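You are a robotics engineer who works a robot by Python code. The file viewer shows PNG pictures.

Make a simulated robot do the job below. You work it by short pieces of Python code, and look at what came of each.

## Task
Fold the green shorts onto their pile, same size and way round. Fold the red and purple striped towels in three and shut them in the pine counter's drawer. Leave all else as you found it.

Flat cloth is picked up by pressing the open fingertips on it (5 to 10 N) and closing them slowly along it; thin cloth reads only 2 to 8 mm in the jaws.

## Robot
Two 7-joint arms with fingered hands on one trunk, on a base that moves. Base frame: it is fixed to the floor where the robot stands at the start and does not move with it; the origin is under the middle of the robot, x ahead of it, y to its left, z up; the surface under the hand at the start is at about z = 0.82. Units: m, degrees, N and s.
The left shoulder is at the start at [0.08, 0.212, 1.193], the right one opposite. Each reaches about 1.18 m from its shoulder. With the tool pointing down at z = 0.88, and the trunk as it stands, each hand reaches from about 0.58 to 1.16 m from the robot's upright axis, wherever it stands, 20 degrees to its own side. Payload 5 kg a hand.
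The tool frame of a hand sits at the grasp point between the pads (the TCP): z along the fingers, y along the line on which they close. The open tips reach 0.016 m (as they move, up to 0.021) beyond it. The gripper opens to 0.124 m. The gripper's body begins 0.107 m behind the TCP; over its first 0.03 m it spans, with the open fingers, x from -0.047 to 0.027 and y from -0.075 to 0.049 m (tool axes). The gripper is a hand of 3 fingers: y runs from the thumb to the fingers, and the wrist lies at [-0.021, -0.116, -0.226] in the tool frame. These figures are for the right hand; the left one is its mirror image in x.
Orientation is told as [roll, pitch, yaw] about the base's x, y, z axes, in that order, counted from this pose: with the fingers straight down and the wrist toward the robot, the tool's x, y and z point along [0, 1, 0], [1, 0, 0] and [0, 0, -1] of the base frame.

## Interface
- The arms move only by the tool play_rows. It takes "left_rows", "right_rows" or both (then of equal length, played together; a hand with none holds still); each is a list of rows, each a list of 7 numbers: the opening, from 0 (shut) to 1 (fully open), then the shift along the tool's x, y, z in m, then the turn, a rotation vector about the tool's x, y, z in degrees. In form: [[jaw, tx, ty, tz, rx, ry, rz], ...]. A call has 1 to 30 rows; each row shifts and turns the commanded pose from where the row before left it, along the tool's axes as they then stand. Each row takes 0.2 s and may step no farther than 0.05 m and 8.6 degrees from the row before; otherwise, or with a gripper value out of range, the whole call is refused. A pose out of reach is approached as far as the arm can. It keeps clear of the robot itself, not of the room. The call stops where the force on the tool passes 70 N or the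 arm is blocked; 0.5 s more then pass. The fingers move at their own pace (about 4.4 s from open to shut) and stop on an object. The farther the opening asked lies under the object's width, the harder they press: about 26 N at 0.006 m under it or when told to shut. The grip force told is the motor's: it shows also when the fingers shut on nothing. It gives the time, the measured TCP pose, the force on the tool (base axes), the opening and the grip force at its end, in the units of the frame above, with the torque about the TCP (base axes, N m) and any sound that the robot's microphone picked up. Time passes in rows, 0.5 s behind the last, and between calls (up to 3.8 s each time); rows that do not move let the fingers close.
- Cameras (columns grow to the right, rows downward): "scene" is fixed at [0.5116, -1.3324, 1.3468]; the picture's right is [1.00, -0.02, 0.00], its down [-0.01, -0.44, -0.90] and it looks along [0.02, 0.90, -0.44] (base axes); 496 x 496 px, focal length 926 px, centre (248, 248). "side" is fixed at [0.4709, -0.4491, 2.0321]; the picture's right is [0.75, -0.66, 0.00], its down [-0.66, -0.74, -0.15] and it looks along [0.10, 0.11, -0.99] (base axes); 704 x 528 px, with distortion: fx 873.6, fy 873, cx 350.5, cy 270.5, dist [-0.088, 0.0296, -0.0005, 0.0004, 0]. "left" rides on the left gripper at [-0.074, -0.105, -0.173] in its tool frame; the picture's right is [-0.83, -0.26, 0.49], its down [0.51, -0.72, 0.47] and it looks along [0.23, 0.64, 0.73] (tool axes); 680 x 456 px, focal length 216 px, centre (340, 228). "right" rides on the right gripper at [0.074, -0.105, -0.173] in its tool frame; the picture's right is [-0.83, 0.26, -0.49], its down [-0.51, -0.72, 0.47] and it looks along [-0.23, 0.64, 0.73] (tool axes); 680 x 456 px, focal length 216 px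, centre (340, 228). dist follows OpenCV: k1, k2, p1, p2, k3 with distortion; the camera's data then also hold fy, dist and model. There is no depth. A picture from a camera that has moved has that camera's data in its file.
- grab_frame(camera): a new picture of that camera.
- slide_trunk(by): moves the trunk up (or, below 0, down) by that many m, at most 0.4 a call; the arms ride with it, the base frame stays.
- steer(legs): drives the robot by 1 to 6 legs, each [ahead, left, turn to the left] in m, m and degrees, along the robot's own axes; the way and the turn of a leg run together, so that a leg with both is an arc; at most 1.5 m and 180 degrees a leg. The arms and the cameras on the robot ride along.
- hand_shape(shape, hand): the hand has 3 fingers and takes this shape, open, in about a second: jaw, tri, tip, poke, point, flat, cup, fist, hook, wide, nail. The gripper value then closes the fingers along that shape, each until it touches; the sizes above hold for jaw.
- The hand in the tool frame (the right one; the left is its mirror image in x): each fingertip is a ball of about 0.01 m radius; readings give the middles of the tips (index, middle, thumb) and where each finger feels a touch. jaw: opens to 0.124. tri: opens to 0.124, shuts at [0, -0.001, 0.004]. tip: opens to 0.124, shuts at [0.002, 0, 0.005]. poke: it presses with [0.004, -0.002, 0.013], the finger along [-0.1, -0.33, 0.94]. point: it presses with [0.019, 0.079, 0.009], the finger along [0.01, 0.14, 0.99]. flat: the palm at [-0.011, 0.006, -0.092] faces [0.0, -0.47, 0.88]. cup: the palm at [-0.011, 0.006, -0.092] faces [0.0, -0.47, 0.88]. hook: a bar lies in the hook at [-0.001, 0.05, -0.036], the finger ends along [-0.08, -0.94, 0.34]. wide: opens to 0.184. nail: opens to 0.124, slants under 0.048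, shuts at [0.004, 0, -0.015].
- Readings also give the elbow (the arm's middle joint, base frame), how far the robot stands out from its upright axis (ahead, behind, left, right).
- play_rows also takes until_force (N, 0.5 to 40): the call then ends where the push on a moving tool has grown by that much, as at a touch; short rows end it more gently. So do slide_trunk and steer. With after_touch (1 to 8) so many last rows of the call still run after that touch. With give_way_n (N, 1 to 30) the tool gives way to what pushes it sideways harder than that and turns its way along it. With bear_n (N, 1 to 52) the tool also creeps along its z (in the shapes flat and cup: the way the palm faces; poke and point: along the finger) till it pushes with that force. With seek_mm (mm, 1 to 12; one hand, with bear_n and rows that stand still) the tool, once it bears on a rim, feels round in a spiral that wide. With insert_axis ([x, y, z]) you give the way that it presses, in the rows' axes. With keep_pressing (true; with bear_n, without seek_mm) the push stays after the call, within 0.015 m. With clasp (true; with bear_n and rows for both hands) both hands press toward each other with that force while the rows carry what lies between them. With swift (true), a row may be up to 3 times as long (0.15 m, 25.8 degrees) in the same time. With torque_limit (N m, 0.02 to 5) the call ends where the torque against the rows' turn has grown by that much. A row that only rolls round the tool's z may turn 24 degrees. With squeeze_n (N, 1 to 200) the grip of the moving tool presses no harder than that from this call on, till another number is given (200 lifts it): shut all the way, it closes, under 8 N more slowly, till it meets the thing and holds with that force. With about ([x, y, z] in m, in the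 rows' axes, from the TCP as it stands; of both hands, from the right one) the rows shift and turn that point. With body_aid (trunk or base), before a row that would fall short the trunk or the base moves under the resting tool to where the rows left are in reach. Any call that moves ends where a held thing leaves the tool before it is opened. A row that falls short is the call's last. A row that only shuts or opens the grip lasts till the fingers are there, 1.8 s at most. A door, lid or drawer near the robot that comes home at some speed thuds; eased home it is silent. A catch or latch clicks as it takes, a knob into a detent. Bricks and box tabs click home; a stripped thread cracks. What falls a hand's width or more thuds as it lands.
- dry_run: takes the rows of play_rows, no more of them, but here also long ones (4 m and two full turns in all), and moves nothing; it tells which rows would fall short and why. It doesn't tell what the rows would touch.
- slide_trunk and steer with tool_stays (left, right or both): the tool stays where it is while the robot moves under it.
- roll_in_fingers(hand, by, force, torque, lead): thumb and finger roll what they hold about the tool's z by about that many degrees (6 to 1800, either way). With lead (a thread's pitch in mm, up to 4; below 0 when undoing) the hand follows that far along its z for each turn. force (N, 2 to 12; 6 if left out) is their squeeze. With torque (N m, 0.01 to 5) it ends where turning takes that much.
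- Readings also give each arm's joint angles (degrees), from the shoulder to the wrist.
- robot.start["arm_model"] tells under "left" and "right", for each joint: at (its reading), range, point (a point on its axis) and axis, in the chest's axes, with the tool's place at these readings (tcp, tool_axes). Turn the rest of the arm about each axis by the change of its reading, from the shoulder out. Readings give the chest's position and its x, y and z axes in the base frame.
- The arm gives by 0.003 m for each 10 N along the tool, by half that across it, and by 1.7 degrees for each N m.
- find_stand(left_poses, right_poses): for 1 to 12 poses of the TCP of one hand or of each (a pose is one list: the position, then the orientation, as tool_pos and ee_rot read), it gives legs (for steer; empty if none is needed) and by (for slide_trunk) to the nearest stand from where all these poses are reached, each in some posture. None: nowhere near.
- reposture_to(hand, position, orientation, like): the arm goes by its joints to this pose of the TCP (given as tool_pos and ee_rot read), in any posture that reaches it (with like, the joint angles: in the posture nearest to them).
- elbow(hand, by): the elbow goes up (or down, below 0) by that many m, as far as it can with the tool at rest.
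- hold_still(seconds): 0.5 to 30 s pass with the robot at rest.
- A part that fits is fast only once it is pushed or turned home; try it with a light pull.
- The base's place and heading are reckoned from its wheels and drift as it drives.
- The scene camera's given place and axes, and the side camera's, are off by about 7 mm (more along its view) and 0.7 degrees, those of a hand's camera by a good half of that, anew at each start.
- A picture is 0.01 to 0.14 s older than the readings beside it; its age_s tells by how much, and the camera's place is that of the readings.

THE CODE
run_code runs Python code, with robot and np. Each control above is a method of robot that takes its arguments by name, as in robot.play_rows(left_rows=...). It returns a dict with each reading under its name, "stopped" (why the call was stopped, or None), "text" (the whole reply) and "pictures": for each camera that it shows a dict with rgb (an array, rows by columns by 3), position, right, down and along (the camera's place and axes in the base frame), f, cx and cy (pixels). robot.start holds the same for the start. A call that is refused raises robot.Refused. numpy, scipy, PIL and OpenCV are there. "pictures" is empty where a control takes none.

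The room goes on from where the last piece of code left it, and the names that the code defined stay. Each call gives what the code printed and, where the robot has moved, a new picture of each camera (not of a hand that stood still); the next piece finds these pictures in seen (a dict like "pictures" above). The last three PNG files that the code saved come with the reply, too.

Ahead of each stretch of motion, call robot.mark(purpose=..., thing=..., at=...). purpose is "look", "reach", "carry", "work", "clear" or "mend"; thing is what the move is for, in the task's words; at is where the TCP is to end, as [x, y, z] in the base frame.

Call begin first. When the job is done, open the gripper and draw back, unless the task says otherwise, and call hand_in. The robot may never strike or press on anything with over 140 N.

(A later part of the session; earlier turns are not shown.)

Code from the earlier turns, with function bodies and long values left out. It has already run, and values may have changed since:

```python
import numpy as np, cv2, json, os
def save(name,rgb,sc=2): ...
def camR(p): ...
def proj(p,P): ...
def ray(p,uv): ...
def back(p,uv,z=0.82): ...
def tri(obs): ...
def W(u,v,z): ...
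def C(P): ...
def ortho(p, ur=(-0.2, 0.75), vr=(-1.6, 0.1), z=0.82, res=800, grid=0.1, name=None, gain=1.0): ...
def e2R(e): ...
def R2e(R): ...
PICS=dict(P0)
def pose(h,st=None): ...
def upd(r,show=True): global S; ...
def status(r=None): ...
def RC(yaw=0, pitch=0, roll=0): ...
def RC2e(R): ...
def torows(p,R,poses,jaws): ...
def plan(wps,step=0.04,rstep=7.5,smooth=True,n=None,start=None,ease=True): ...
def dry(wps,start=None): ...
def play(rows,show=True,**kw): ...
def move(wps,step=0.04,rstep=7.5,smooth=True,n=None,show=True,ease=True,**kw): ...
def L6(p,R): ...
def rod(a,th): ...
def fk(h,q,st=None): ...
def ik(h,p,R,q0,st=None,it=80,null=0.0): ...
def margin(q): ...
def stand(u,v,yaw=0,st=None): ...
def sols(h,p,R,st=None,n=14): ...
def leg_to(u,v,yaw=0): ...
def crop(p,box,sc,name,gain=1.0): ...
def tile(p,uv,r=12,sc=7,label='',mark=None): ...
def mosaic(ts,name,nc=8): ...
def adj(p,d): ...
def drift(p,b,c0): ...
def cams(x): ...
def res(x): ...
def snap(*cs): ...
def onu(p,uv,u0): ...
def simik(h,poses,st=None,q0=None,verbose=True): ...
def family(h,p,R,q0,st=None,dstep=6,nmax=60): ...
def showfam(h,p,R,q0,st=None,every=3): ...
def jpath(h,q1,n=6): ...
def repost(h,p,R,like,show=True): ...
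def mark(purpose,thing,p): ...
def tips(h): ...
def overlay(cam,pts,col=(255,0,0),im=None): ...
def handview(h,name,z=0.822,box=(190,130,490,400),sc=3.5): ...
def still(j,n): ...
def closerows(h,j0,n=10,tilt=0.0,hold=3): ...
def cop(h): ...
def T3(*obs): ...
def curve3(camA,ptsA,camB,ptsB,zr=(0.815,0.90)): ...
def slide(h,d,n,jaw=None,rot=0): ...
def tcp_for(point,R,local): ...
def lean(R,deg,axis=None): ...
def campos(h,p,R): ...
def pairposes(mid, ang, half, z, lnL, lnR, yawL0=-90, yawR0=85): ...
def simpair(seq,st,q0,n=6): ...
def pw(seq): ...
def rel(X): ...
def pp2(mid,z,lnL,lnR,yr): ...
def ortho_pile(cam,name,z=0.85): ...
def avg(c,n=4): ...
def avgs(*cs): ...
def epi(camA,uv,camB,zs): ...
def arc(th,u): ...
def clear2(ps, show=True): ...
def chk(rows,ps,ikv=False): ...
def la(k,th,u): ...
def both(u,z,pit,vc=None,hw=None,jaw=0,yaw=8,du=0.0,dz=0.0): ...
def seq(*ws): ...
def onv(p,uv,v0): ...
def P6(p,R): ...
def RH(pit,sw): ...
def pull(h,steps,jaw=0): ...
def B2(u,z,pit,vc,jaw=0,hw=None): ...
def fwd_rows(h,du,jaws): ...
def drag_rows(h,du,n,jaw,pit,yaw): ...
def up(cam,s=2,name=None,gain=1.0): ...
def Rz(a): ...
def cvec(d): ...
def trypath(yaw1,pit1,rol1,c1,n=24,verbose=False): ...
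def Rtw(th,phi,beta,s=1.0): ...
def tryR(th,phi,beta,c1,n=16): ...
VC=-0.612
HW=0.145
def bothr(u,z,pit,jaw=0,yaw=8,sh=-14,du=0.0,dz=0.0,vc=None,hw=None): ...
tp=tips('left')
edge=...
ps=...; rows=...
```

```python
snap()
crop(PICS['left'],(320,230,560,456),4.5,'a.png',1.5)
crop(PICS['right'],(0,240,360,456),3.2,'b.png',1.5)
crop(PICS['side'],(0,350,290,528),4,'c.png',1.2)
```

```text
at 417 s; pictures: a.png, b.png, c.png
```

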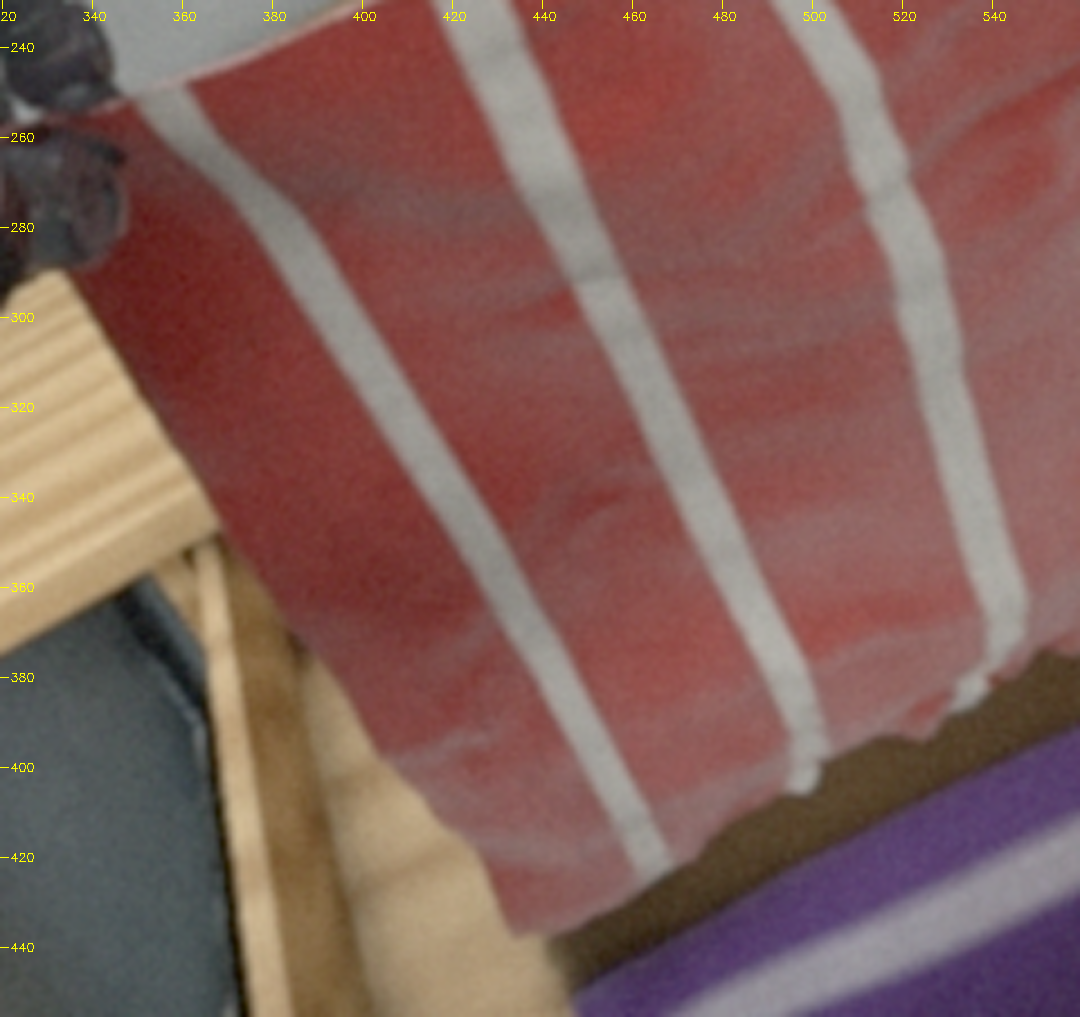

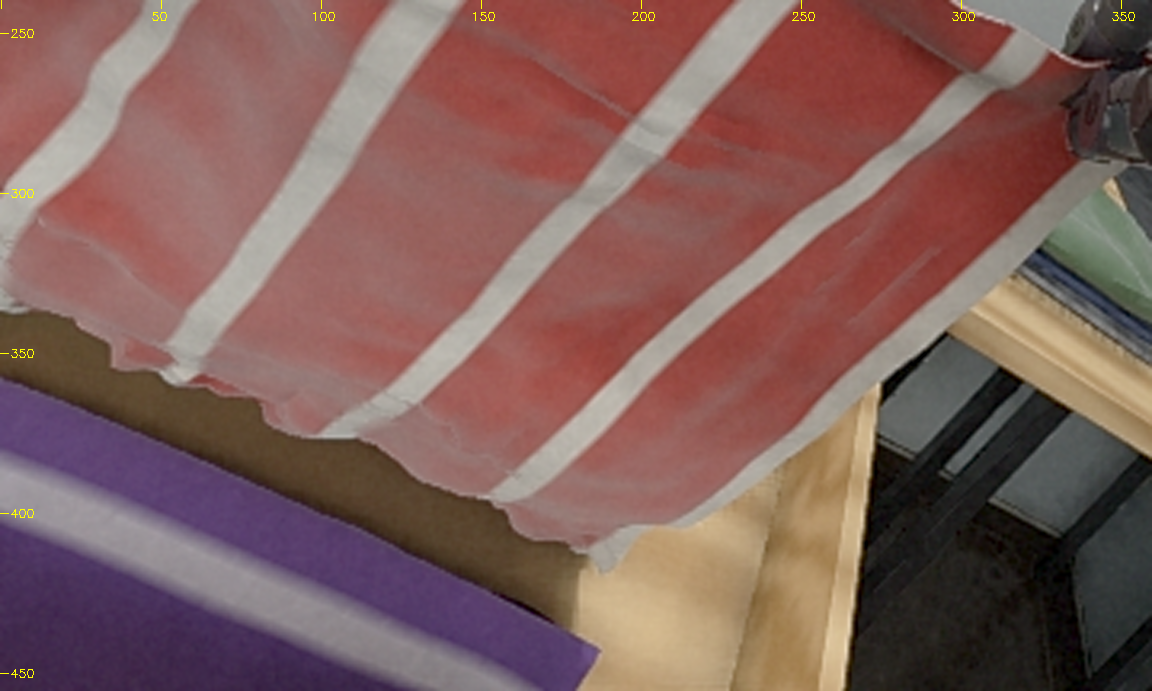

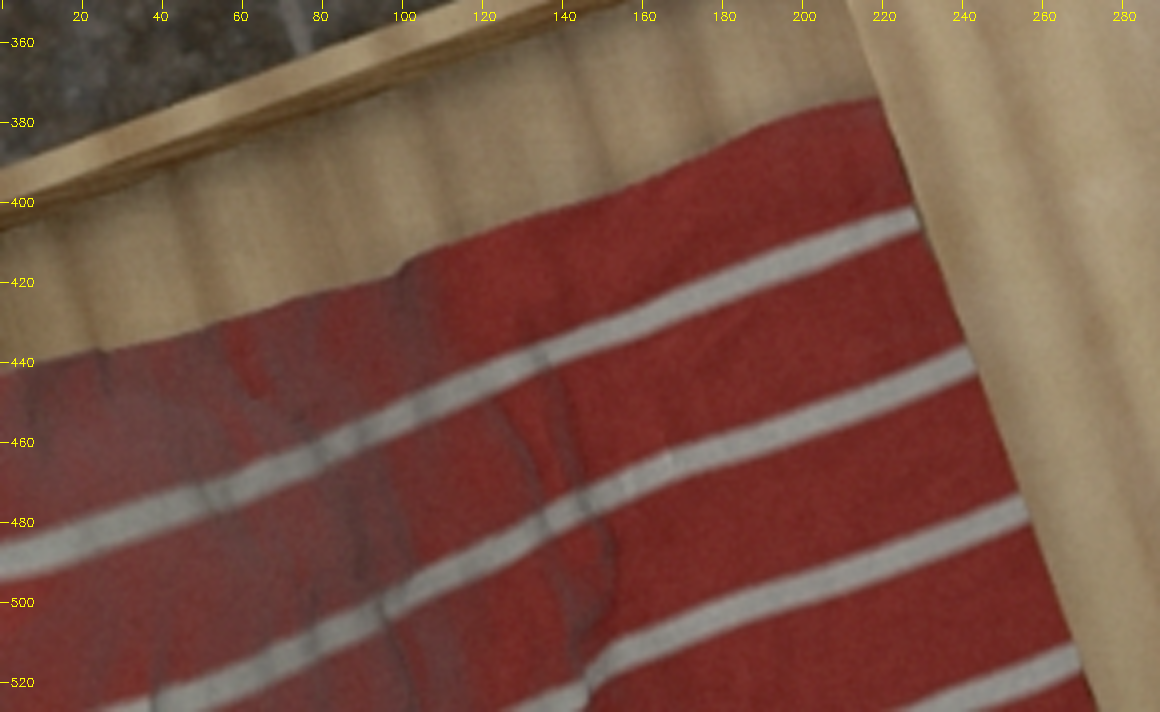

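```python
def stripe(pic,p0,p1,n=25,w=14):
    # centres of the white stripe along a rough polyline
    im=pic['rgb'].astype(float); g=cv2.GaussianBlur(im[...,1]/(im[...,0]+1),(0,0),1.0)
    return g
def trace(pic,pts,w=9,n=6):
    g=cv2.GaussianBlur(pic['rgb'][...,1].astype(np.float32)/(pic['rgb'][...,0].astype(np.float32)+1),(0,0),1.0); out=[]
    pts=np.array(pts,float)
    for a,b in zip(pts[:-1],pts[1:]):
        d=(b-a)/np.linalg.norm(b-a); nn=np.array([-d[1],d[0]])
        for s in np.linspace(0,1,n,endpoint=False):
            c=a+(b-a)*s; t=np.linspace(-w,w,61); P=(c+t[:,None]*nn).astype(np.float32)
            val=cv2.remap(g,P[:,0][None],P[:,1][None],cv2.INTER_LINEAR)[0]; wt=np.clip(val-(val.max()+val.min())/2,0,None)
            out.append(c+nn*(wt@t)/wt.sum())
    return np.array(out)
A=trace(PICS['left'],[(483,186),(492,220),(512,255),(524,295),(533,335),(543,365),(540,378)],11,3)
B=trace(PICS['right'],[(199,153),(165,195),(132,238),(100,290),(72,330),(58,350),(55,358)],14,6)
Bd=np.concatenate([np.linspace(B[i],B[i+1],10) for i in range(len(B)-1)]); Xs=[]
for uv in A:
    d=ray(PICS['left'],uv); ts=np.linspace(0.12,0.6,961); X=PICS['left']['position']+ts[:,None]*d/np.linalg.norm(d); pr=proj(PICS['right'],X)
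    dd=np.linalg.norm(pr[:,None]-Bd[None],axis=2).min(1); k=dd.argmin(); Xs.append(C(X[k])); print(uv.round(0),C(X[k]).round(3),dd[k].round(1))
for nm,cam,uv in [('L edge','left',(435,438)),('s6','left',(464,424)),('s5','left',(497,406)),('s4','left',(534,388)),('s4','right',(55,360)),('s3','right',(103,376)),('s2','right',(155,396)),('s1','right',(188,418))]:
    print(nm,C(back(PICS[cam],uv,0.72)).round(3))
```

```text
[481. 186.] [-0.282 -0.61   1.059] 0.2
[484. 198.] [-0.279 -0.609  1.048] 0.3
[488. 209.] [-0.277 -0.609  1.037] 0.2
[492. 220.] [-0.276 -0.608  1.026] 0.4
[499. 232.] [-0.276 -0.608  1.013] 0.4
[506. 243.] [-0.278 -0.608  1.001] 0.1
[511. 255.] [-0.276 -0.608  0.988] 0.4
[516. 268.] [-0.273 -0.608  0.972] 0.3
[521. 281.] [-0.27  -0.607  0.955] 0.5
[524. 295.] [-0.264 -0.607  0.936] 0.3
[528. 308.] [-0.257 -0.607  0.915] 0.2
[530. 322.] [-0.249 -0.607  0.891] 0.2
[534. 335.] [-0.242 -0.606  0.867] 0.1
[537. 345.] [-0.237 -0.605  0.848] 0.4
[540. 355.] [-0.231 -0.605  0.828] 0.1
[543. 365.] [-0.227 -0.604  0.808] 0.2
[543. 370.] [-0.223 -0.603  0.796] 0.2
[542. 374.] [-0.216 -0.601  0.782] 0.2
L edge [-0.183 -0.426  0.72 ]
s6 [-0.183 -0.476  0.72 ]
s5 [-0.181 -0.534  0.72 ]
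s4 [-0.181 -0.594  0.72 ]
s4 [-0.184 -0.598  0.72 ]
s3 [-0.178 -0.653  0.72 ]
s2 [-0.175 -0.724  0.72 ]
s1 [-0.183 -0.782  0.72 ]
at 417 s; pictures: none, as the robot has not moved
```

```python
rows,ps=plan(seq(bothr(-0.228,1.057,-39),bothr(-0.174,1.042,-35),bothr(-0.098,0.966,-29),bothr(-0.013,0.877,-25)),step=0.025); chk(rows,ps)
mark('work','red striped towel',W(-0.013,VC+HW,0.877))
r=play(rows)
snap()
crop(PICS['side'],(0,300,300,528),4,'a.png',1.1)
up('left',1.6,gain=1.3); up('right',1.6,gain=1.3)
```

```text
15 rows: ['every row is in reach']
min hand clearance 0.101
left q end [ 63.  33. -37.  84.  22. -43.  28.] elbow v -0.24 -0.13 zmin 0.97 err 0.0002
right q end [ 88.  27. -81.  84.   5. -61.  67.] elbow v -1.19 -1.1 zmin 1.09 err 0.0002
t 420.6 stopped: None base [-0.6201, -0.1989, -20.6]
  L C [-0.0121 -0.4673  0.8772] rpyC [ -0.  -25.4  -8.4] F [0.5, -0.6, 0.0] open 0.0022 gf 25.8 q [63.3, 32.7, -37.0, 84.3, 22.2, -42.3, 27.4] elb [-0.61 -0.24  0.97]
  R C [-0.0133 -0.7574  0.8753] rpyC [-13.8 -24.9   7.8] F [-0.3, 0.2, -0.1] open 0.0 gf 25.8 q [88.0, 27.5, -80.8, 83.5, 5.1, -61.0, 67.2] elb [-0.49 -1.1   1.09]
at 421 s; pictures: scene, right, left, side, a.png, left_u.png, right_u.png
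```

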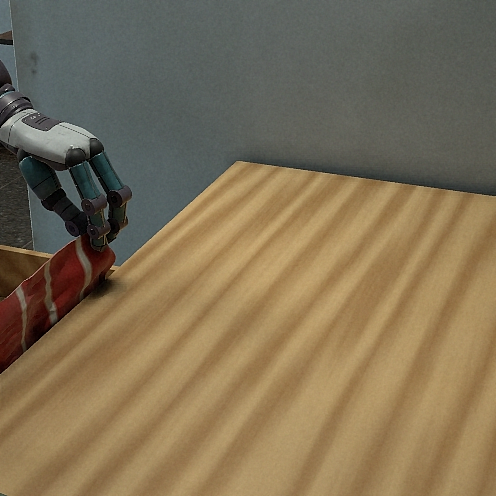

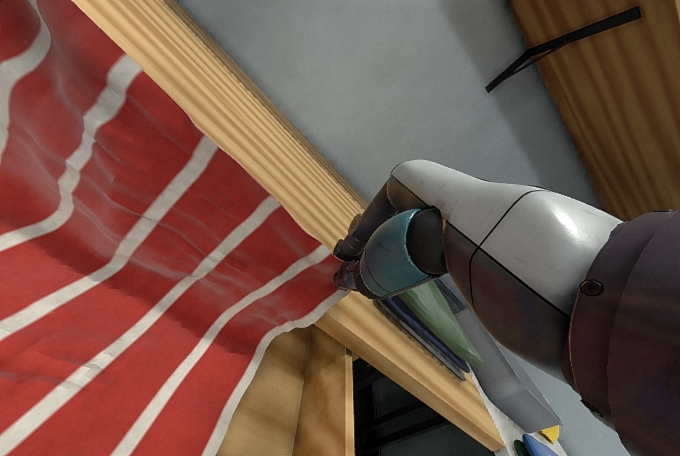

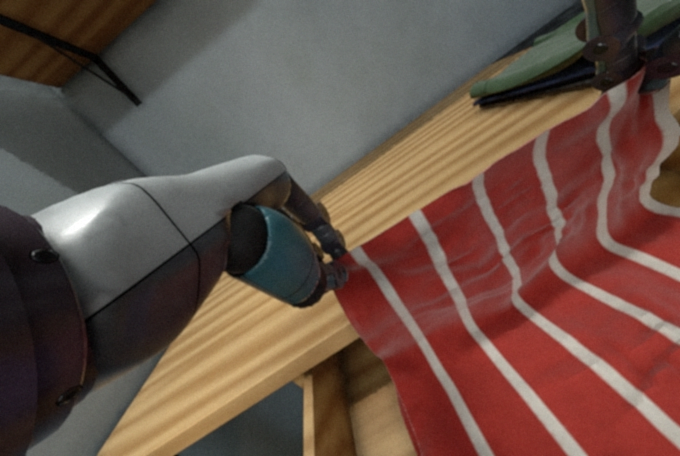

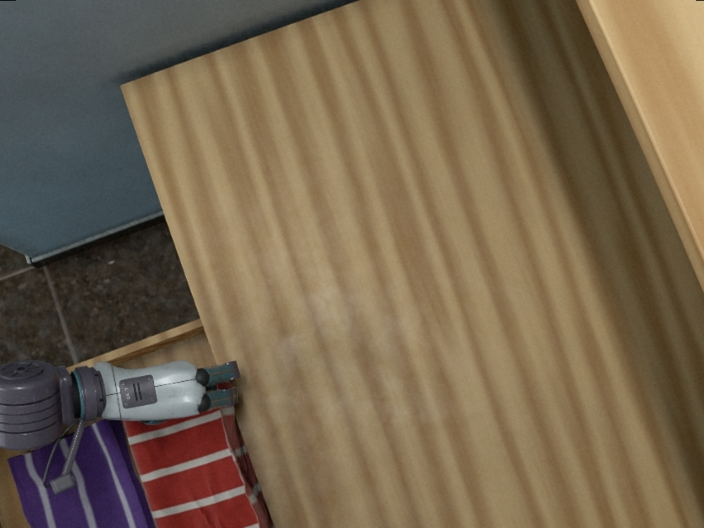

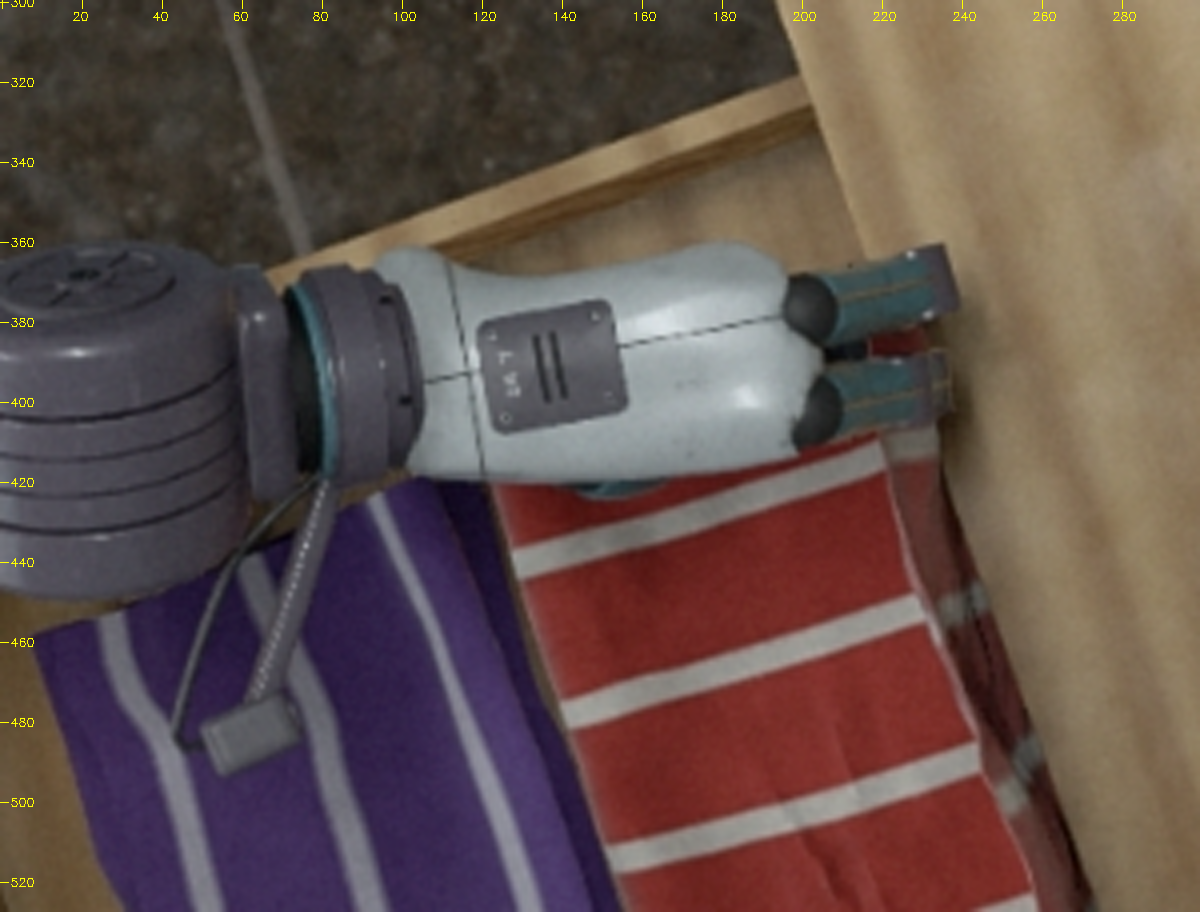

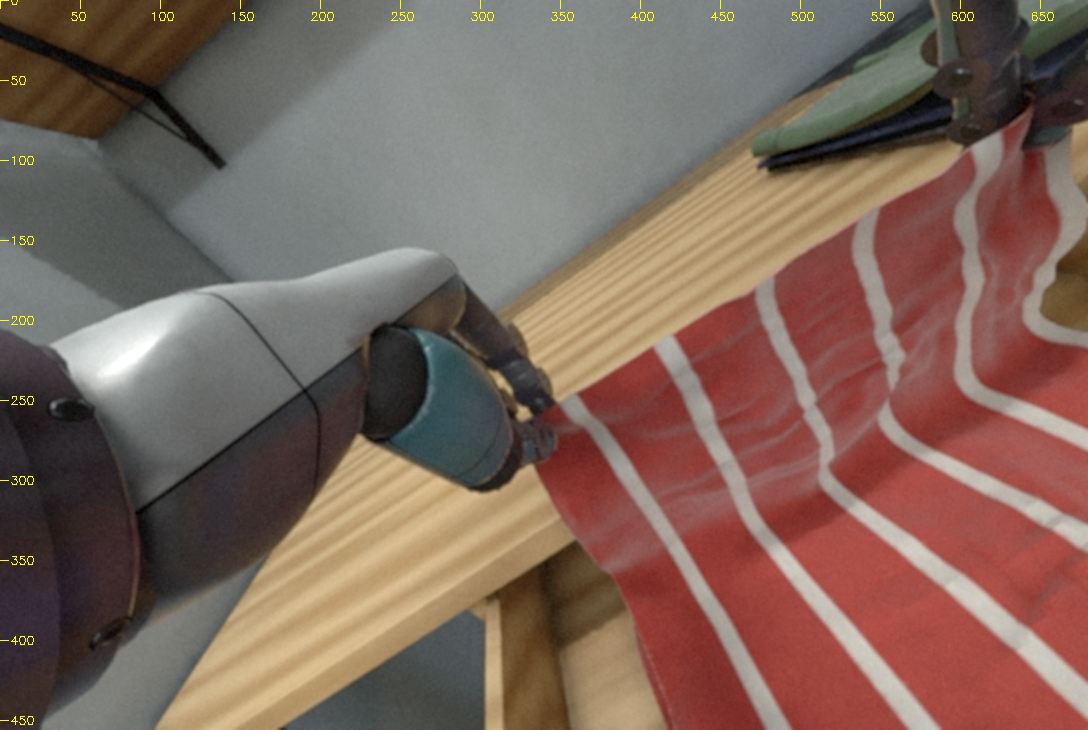

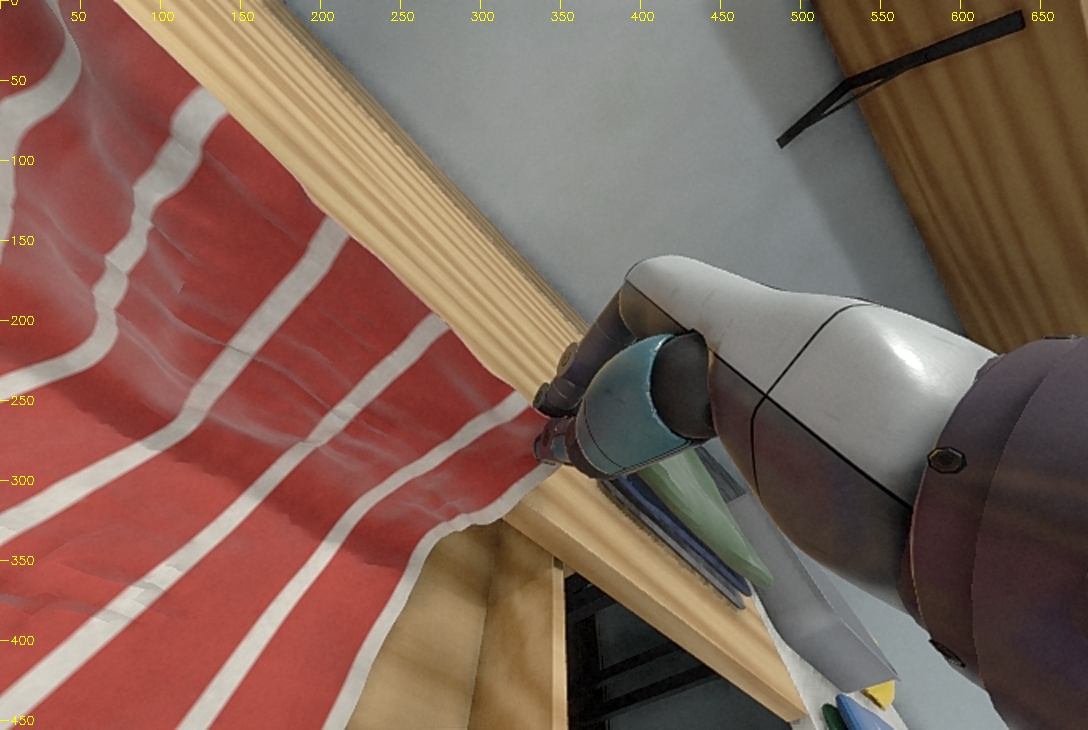

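```python
snap()
print([C(back(PICS['side'],uv,0.72)).round(3) for uv in [(122,421),(127,440),(140,478),(151,514)]])
A=trace(PICS['left'],[(479,180),(486,210),(500,240),(512,270),(518,298),(545,322),(590,355),(640,392),(675,420)],11,3)
B=trace(PICS['right'],[(207,143),(178,185),(143,228),(112,268),(70,290),(35,308),(3,326)],14,8)
Bd=np.concatenate([np.linspace(B[i],B[i+1],10) for i in range(len(B)-1)]); Xs=[]
for uv in A:
    d=ray(PICS['left'],uv); ts=np.linspace(0.12,0.6,961); X=PICS['left']['position']+ts[:,None]*d/np.linalg.norm(d); pr=proj(PICS['right'],X)
    dd=np.linalg.norm(pr[:,None]-Bd[None],axis=2).min(1); k=dd.argmin(); Xs.append(C(X[k])); print(uv.round(0),C(X[k]).round(3),dd[k].round(1))
crop(PICS['right'],(150,280,380,456),5,'b.png',1.6); crop(PICS['left'],(300,320,520,456),5,'a.png',1.6)
```

```text
[array([-0.181, -0.443,  0.72 ]), array([-0.183, -0.473,  0.72 ]), array([-0.182, -0.532,  0.72 ]), array([-0.184, -0.588,  0.72 ])]
[478. 180.] [-0.023 -0.609  0.881] 0.2
[479. 191.] [-0.02  -0.609  0.87 ] 0.3
[482. 200.] [-0.02  -0.609  0.859] 0.1
[486. 210.] [-0.021 -0.609  0.849] 0.3
[491. 220.] [-0.023 -0.609  0.838] 0.1
[497. 229.] [-0.025 -0.609  0.827] 0.2
[501. 240.] [-0.026 -0.608  0.815] 0.3
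[505. 250.] [-0.027 -0.608  0.802] 0.2
[508. 260.] [-0.027 -0.607  0.788] 0.1
[514. 270.] [-0.03  -0.608  0.776] 0.2
[516. 279.] [-0.03  -0.607  0.762] 0.3
[515. 289.] [-0.025 -0.605  0.742] 0.1
[516. 300.] [-0.021 -0.604  0.72 ] 0.2
[525. 309.] [-0.03  -0.604  0.714] 0.2
[534. 316.] [-0.041 -0.604  0.714] 0.1
[544. 323.] [-0.052 -0.603  0.715] 0.0
[559. 335.] [-0.066 -0.603  0.717] 0.2
[573. 346.] [-0.079 -0.603  0.717] 0.2
[588. 358.] [-0.09  -0.603  0.717] 0.2
[604. 370.] [-0.098 -0.605  0.71 ] 14.9
[620. 384.] [-0.104 -0.609  0.694] 38.6
[636. 396.] [-0.11  -0.614  0.679] 61.2
[648. 406.] [-0.114 -0.618  0.666] 77.7
[659. 416.] [-0.118 -0.622  0.652] 94.2
at 421 s; pictures: b.png, a.png
```

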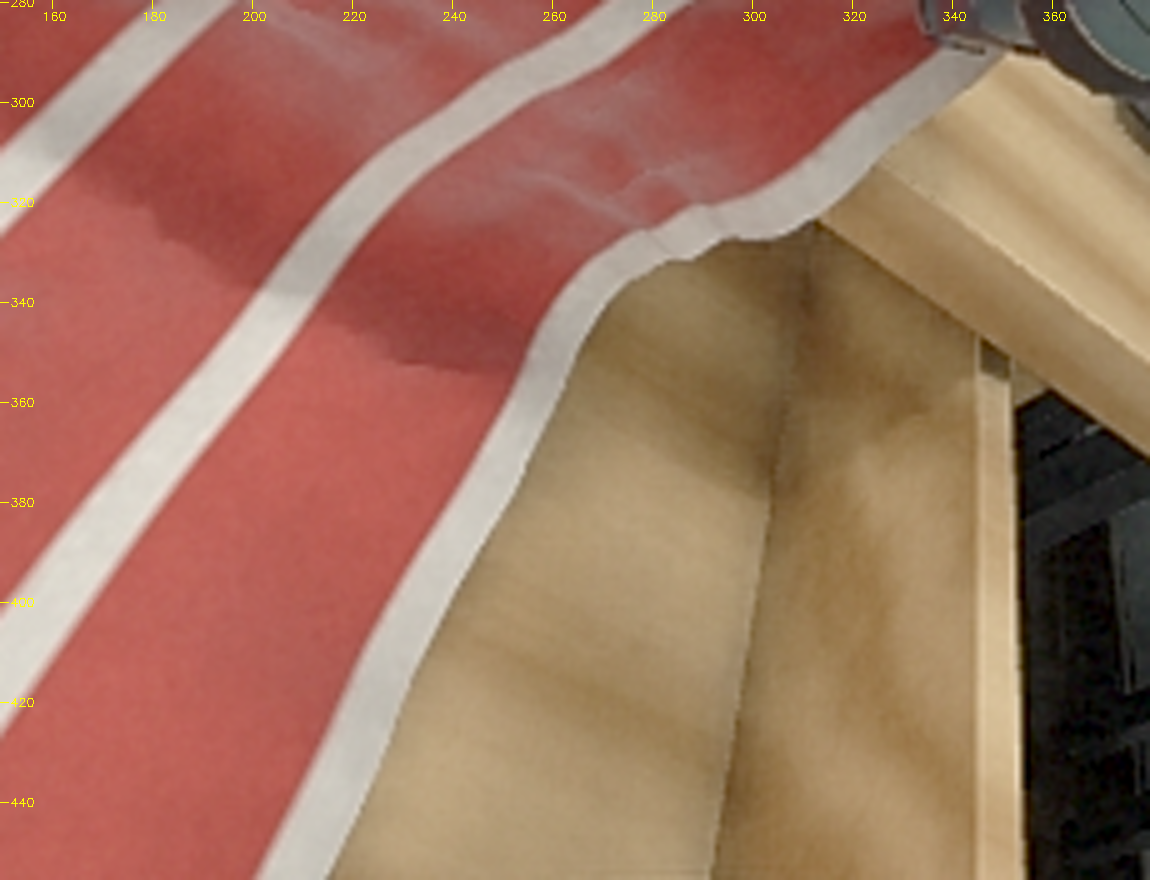

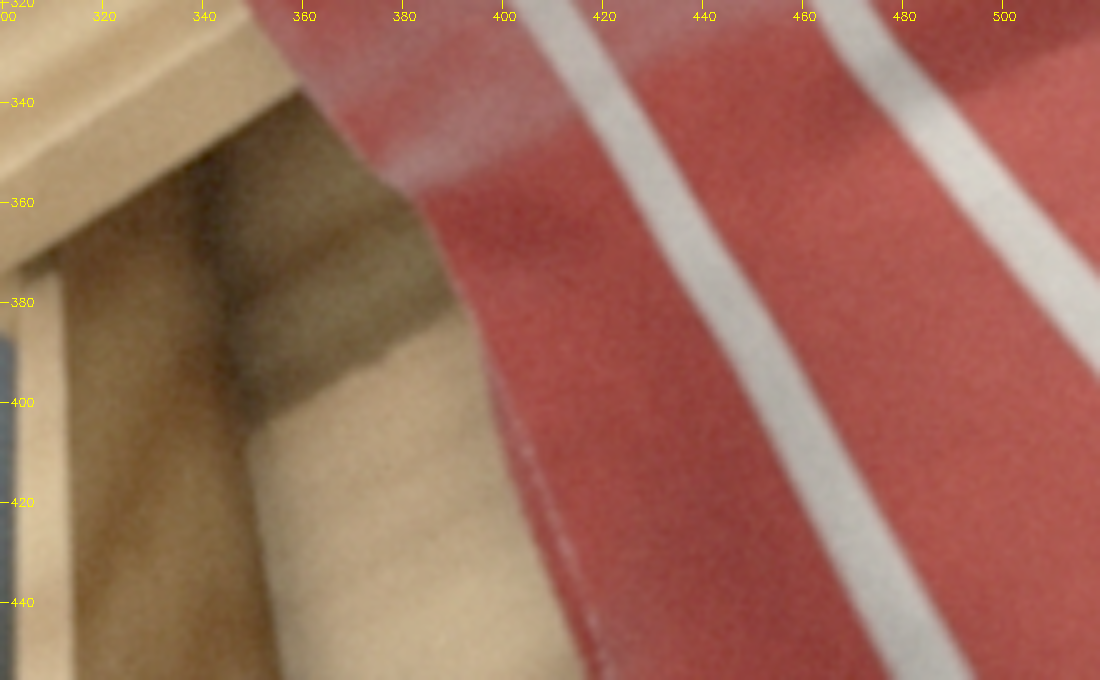

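```python
rows1,ps1=plan(seq(bothr(0.008,0.882,-25)),step=0.012)
st1={h:ps1[h][-1] for h in ps1}
rows2,ps2=plan(seq(bothr(-0.018,0.857,-26),bothr(-0.05,0.828,-27),bothr(-0.108,0.774,-29),bothr(-0.138,0.752,-30)),step=0.018,start=st1)
rows={h:rows1[h]+still(0,1)+rows2[h] for h in rows1}; ps={h:ps1[h]+ps1[h][-1:]+ps2[h] for h in ps1}; chk(rows,ps)
for h in ps:
    o=simik(h,ps[h],verbose=False); pts=fk(h,o[-1][0])[2]; print(h,'wrist',C(pts[5]).round(3),'elbow',C(pts[3]).round(3))
```

```text
15 rows: ['every row is in reach']
min hand clearance 0.101
left q end [ 40.  33. -29.  95.   3. -32.  37.] elbow v -0.25 -0.23 zmin 0.89 err 0.0002
right q end [ 75.  32. -85.  94. -17. -66.  82.] elbow v -1.13 -1.08 zmin 1.01 err 0.0002
left wrist [-0.346 -0.416  0.889] elbow [-0.751 -0.236  0.891]
right wrist [-0.353 -0.753  0.888] elbow [-0.557 -1.128  1.007]
at 421 s; pictures: scene, side
```

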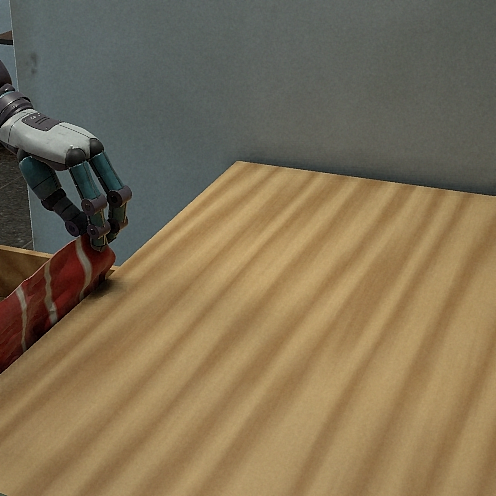

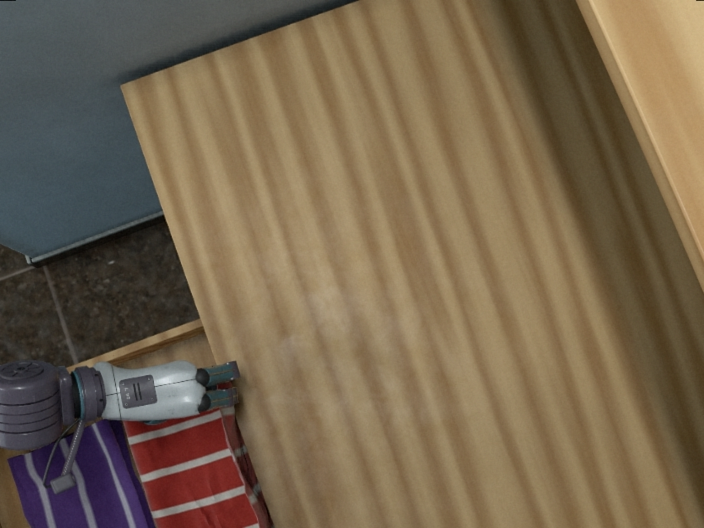

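```python
mark('work','red striped towel',W(-0.138,VC+HW,0.752))
r=play(rows)
snap()
crop(PICS['side'],(0,300,300,528),4,'a.png',1.1)
up('left',1.6,gain=1.3); up('right',1.6,gain=1.3)
```

```text
t 424.1 stopped: None base [-0.6201, -0.1989, -20.6]
  L C [-0.1382 -0.4661  0.7521] rpyC [  0.3 -29.9  -8. ] F [0.6, -0.7, -0.2] open 0.0022 gf 26.1 q [40.3, 33.4, -29.3, 95.3, 2.9, -32.5, 37.0] elb [-0.75 -0.24  0.89]
  R C [-0.1378 -0.7567  0.7526] rpyC [-14.2 -30.1   8.2] F [0.1, -0.4, 0.0] open 0.0 gf 26.3 q [74.4, 31.7, -84.8, 94.1, -16.8, -66.2, 82.0] elb [-0.56 -1.13  1.01]
at 424 s; pictures: scene, right, left, side, a.png, left_u.png, right_u.png
```

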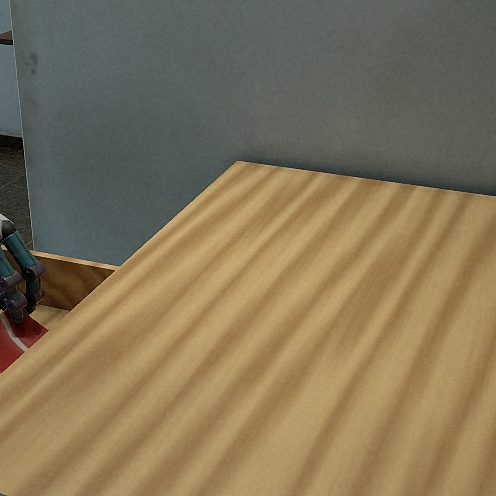

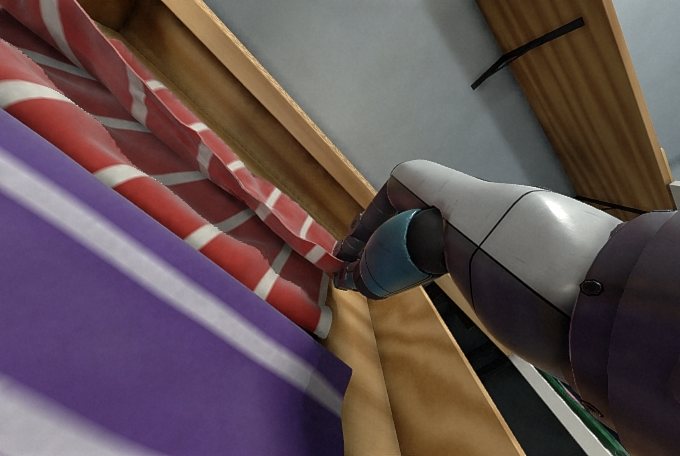

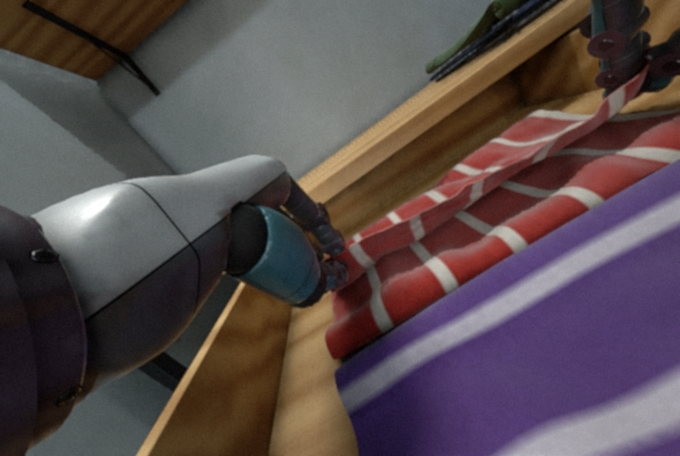

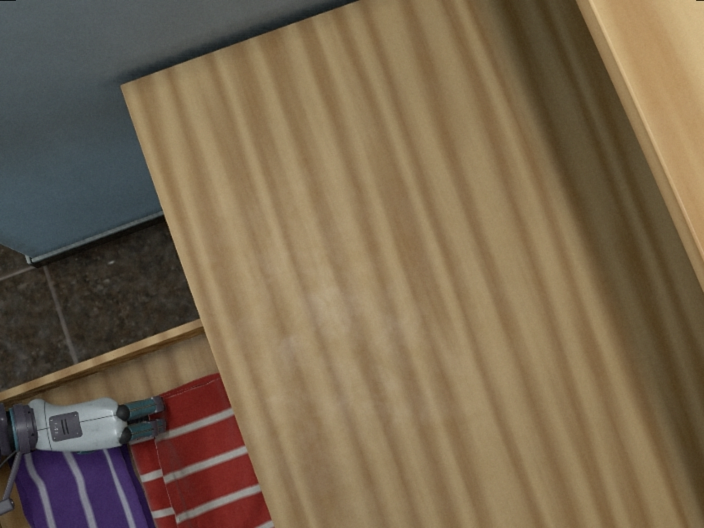

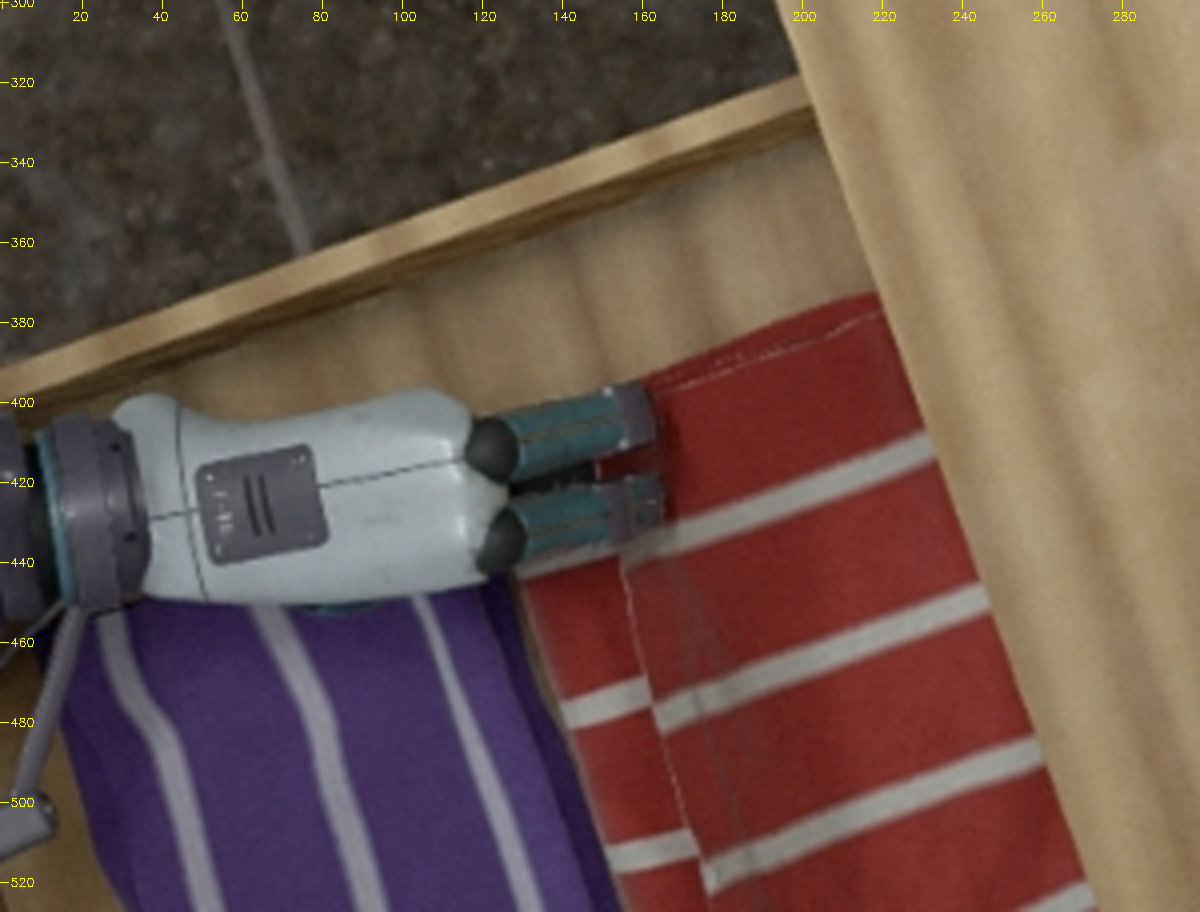

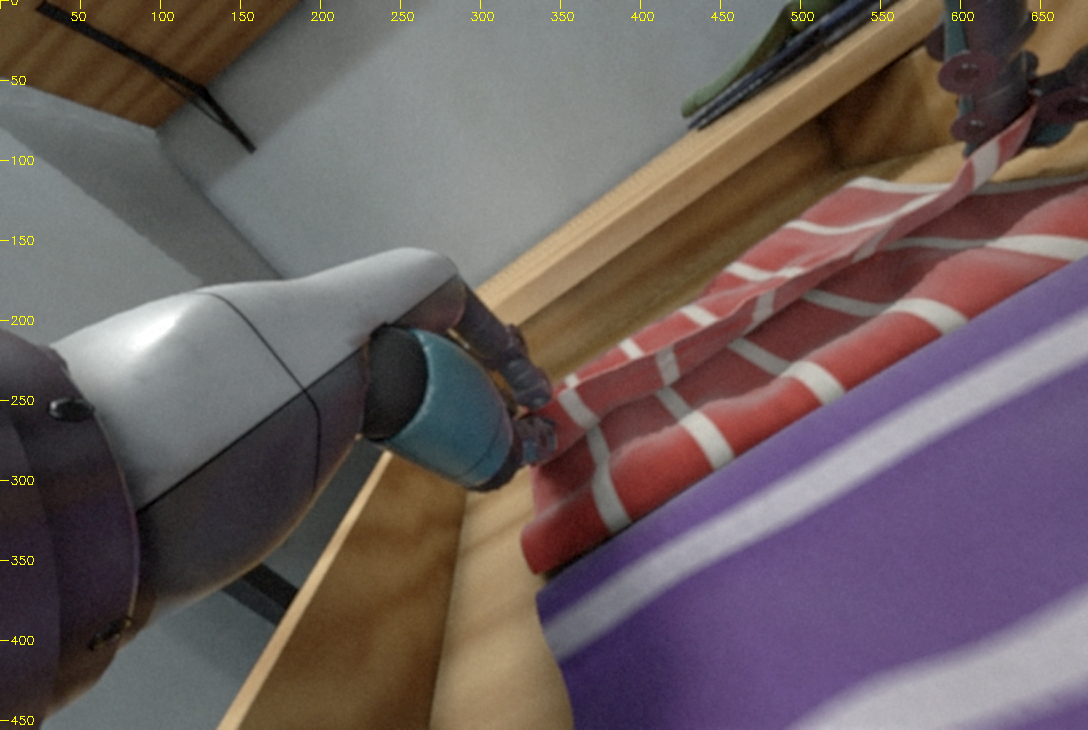

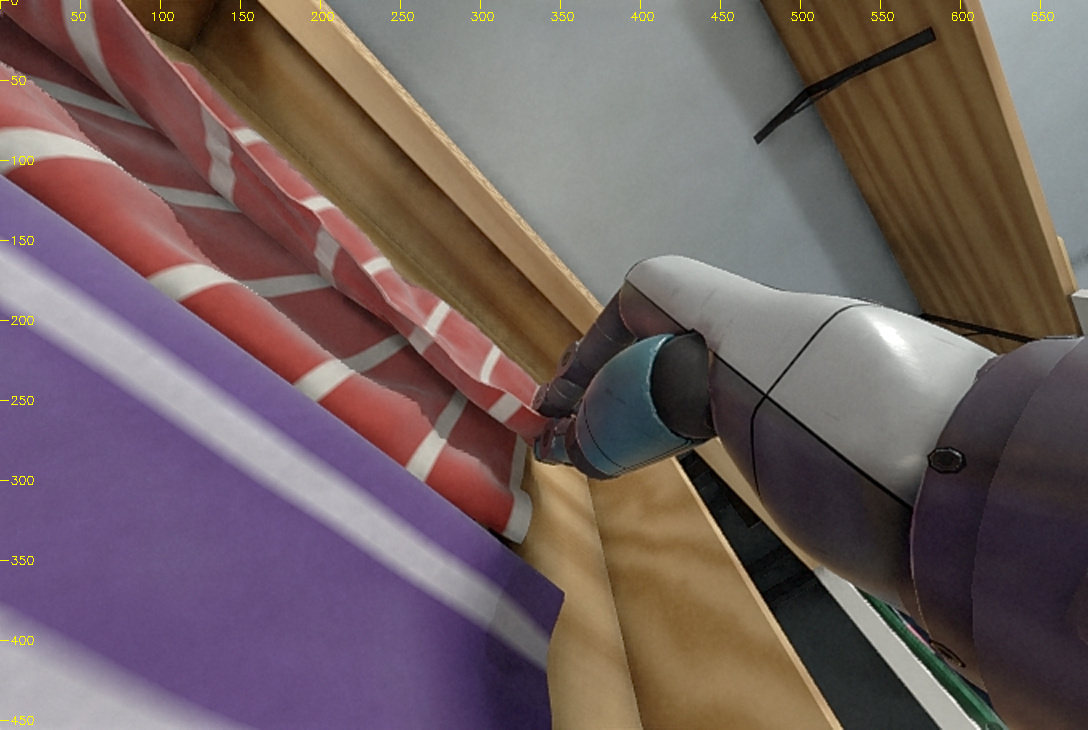

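```python
avgs('left','right')
crop(PICS['left'],(330,70,680,370),3.4,'a.png',1.4); crop(PICS['right'],(0,0,380,360),3,'b.png',1.4)
for nm,a,b in [('s2',(493,141),(309,218)),('s3',(456,167),(277,189)),('s4',(428,191),(241,162)),('s5',(390,213),(203,126))]: print(nm,T3(('left',a),('right',b)))
for nm,a,b in [('top s3',(542,153),(258,208)),('top s4',(480,183),(203,146)),('fold top s4',(497,230),(210,229)),('fold top s3',(570,190),(271,273))]: print(nm,T3(('left',a),('right',b)))
```

```text
s2 (array([-0.02  , -0.7201,  0.7274]), array([0.0025, 0.0025]))
s3 (array([-0.0241, -0.6597,  0.728 ]), array([0.0028, 0.0028]))
s4 (array([-0.0376, -0.607 ,  0.727 ]), array([0.0024, 0.0024]))
s5 (array([-0.0318, -0.5492,  0.7275]), array([0.0012, 0.0012]))
top s3 (array([-0.1468, -0.6642,  0.7462]), array([0.0022, 0.0022]))
top s4 (array([-0.1523, -0.6073,  0.7575]), array([0.0023, 0.0023]))
fold top s4 (array([-0.0906, -0.6386,  0.6588]), array([0.0037, 0.0037]))
fold top s3 (array([-0.097 , -0.7237,  0.6624]), array([0.0073, 0.0073]))
at 425 s; pictures: a.png, b.png
```

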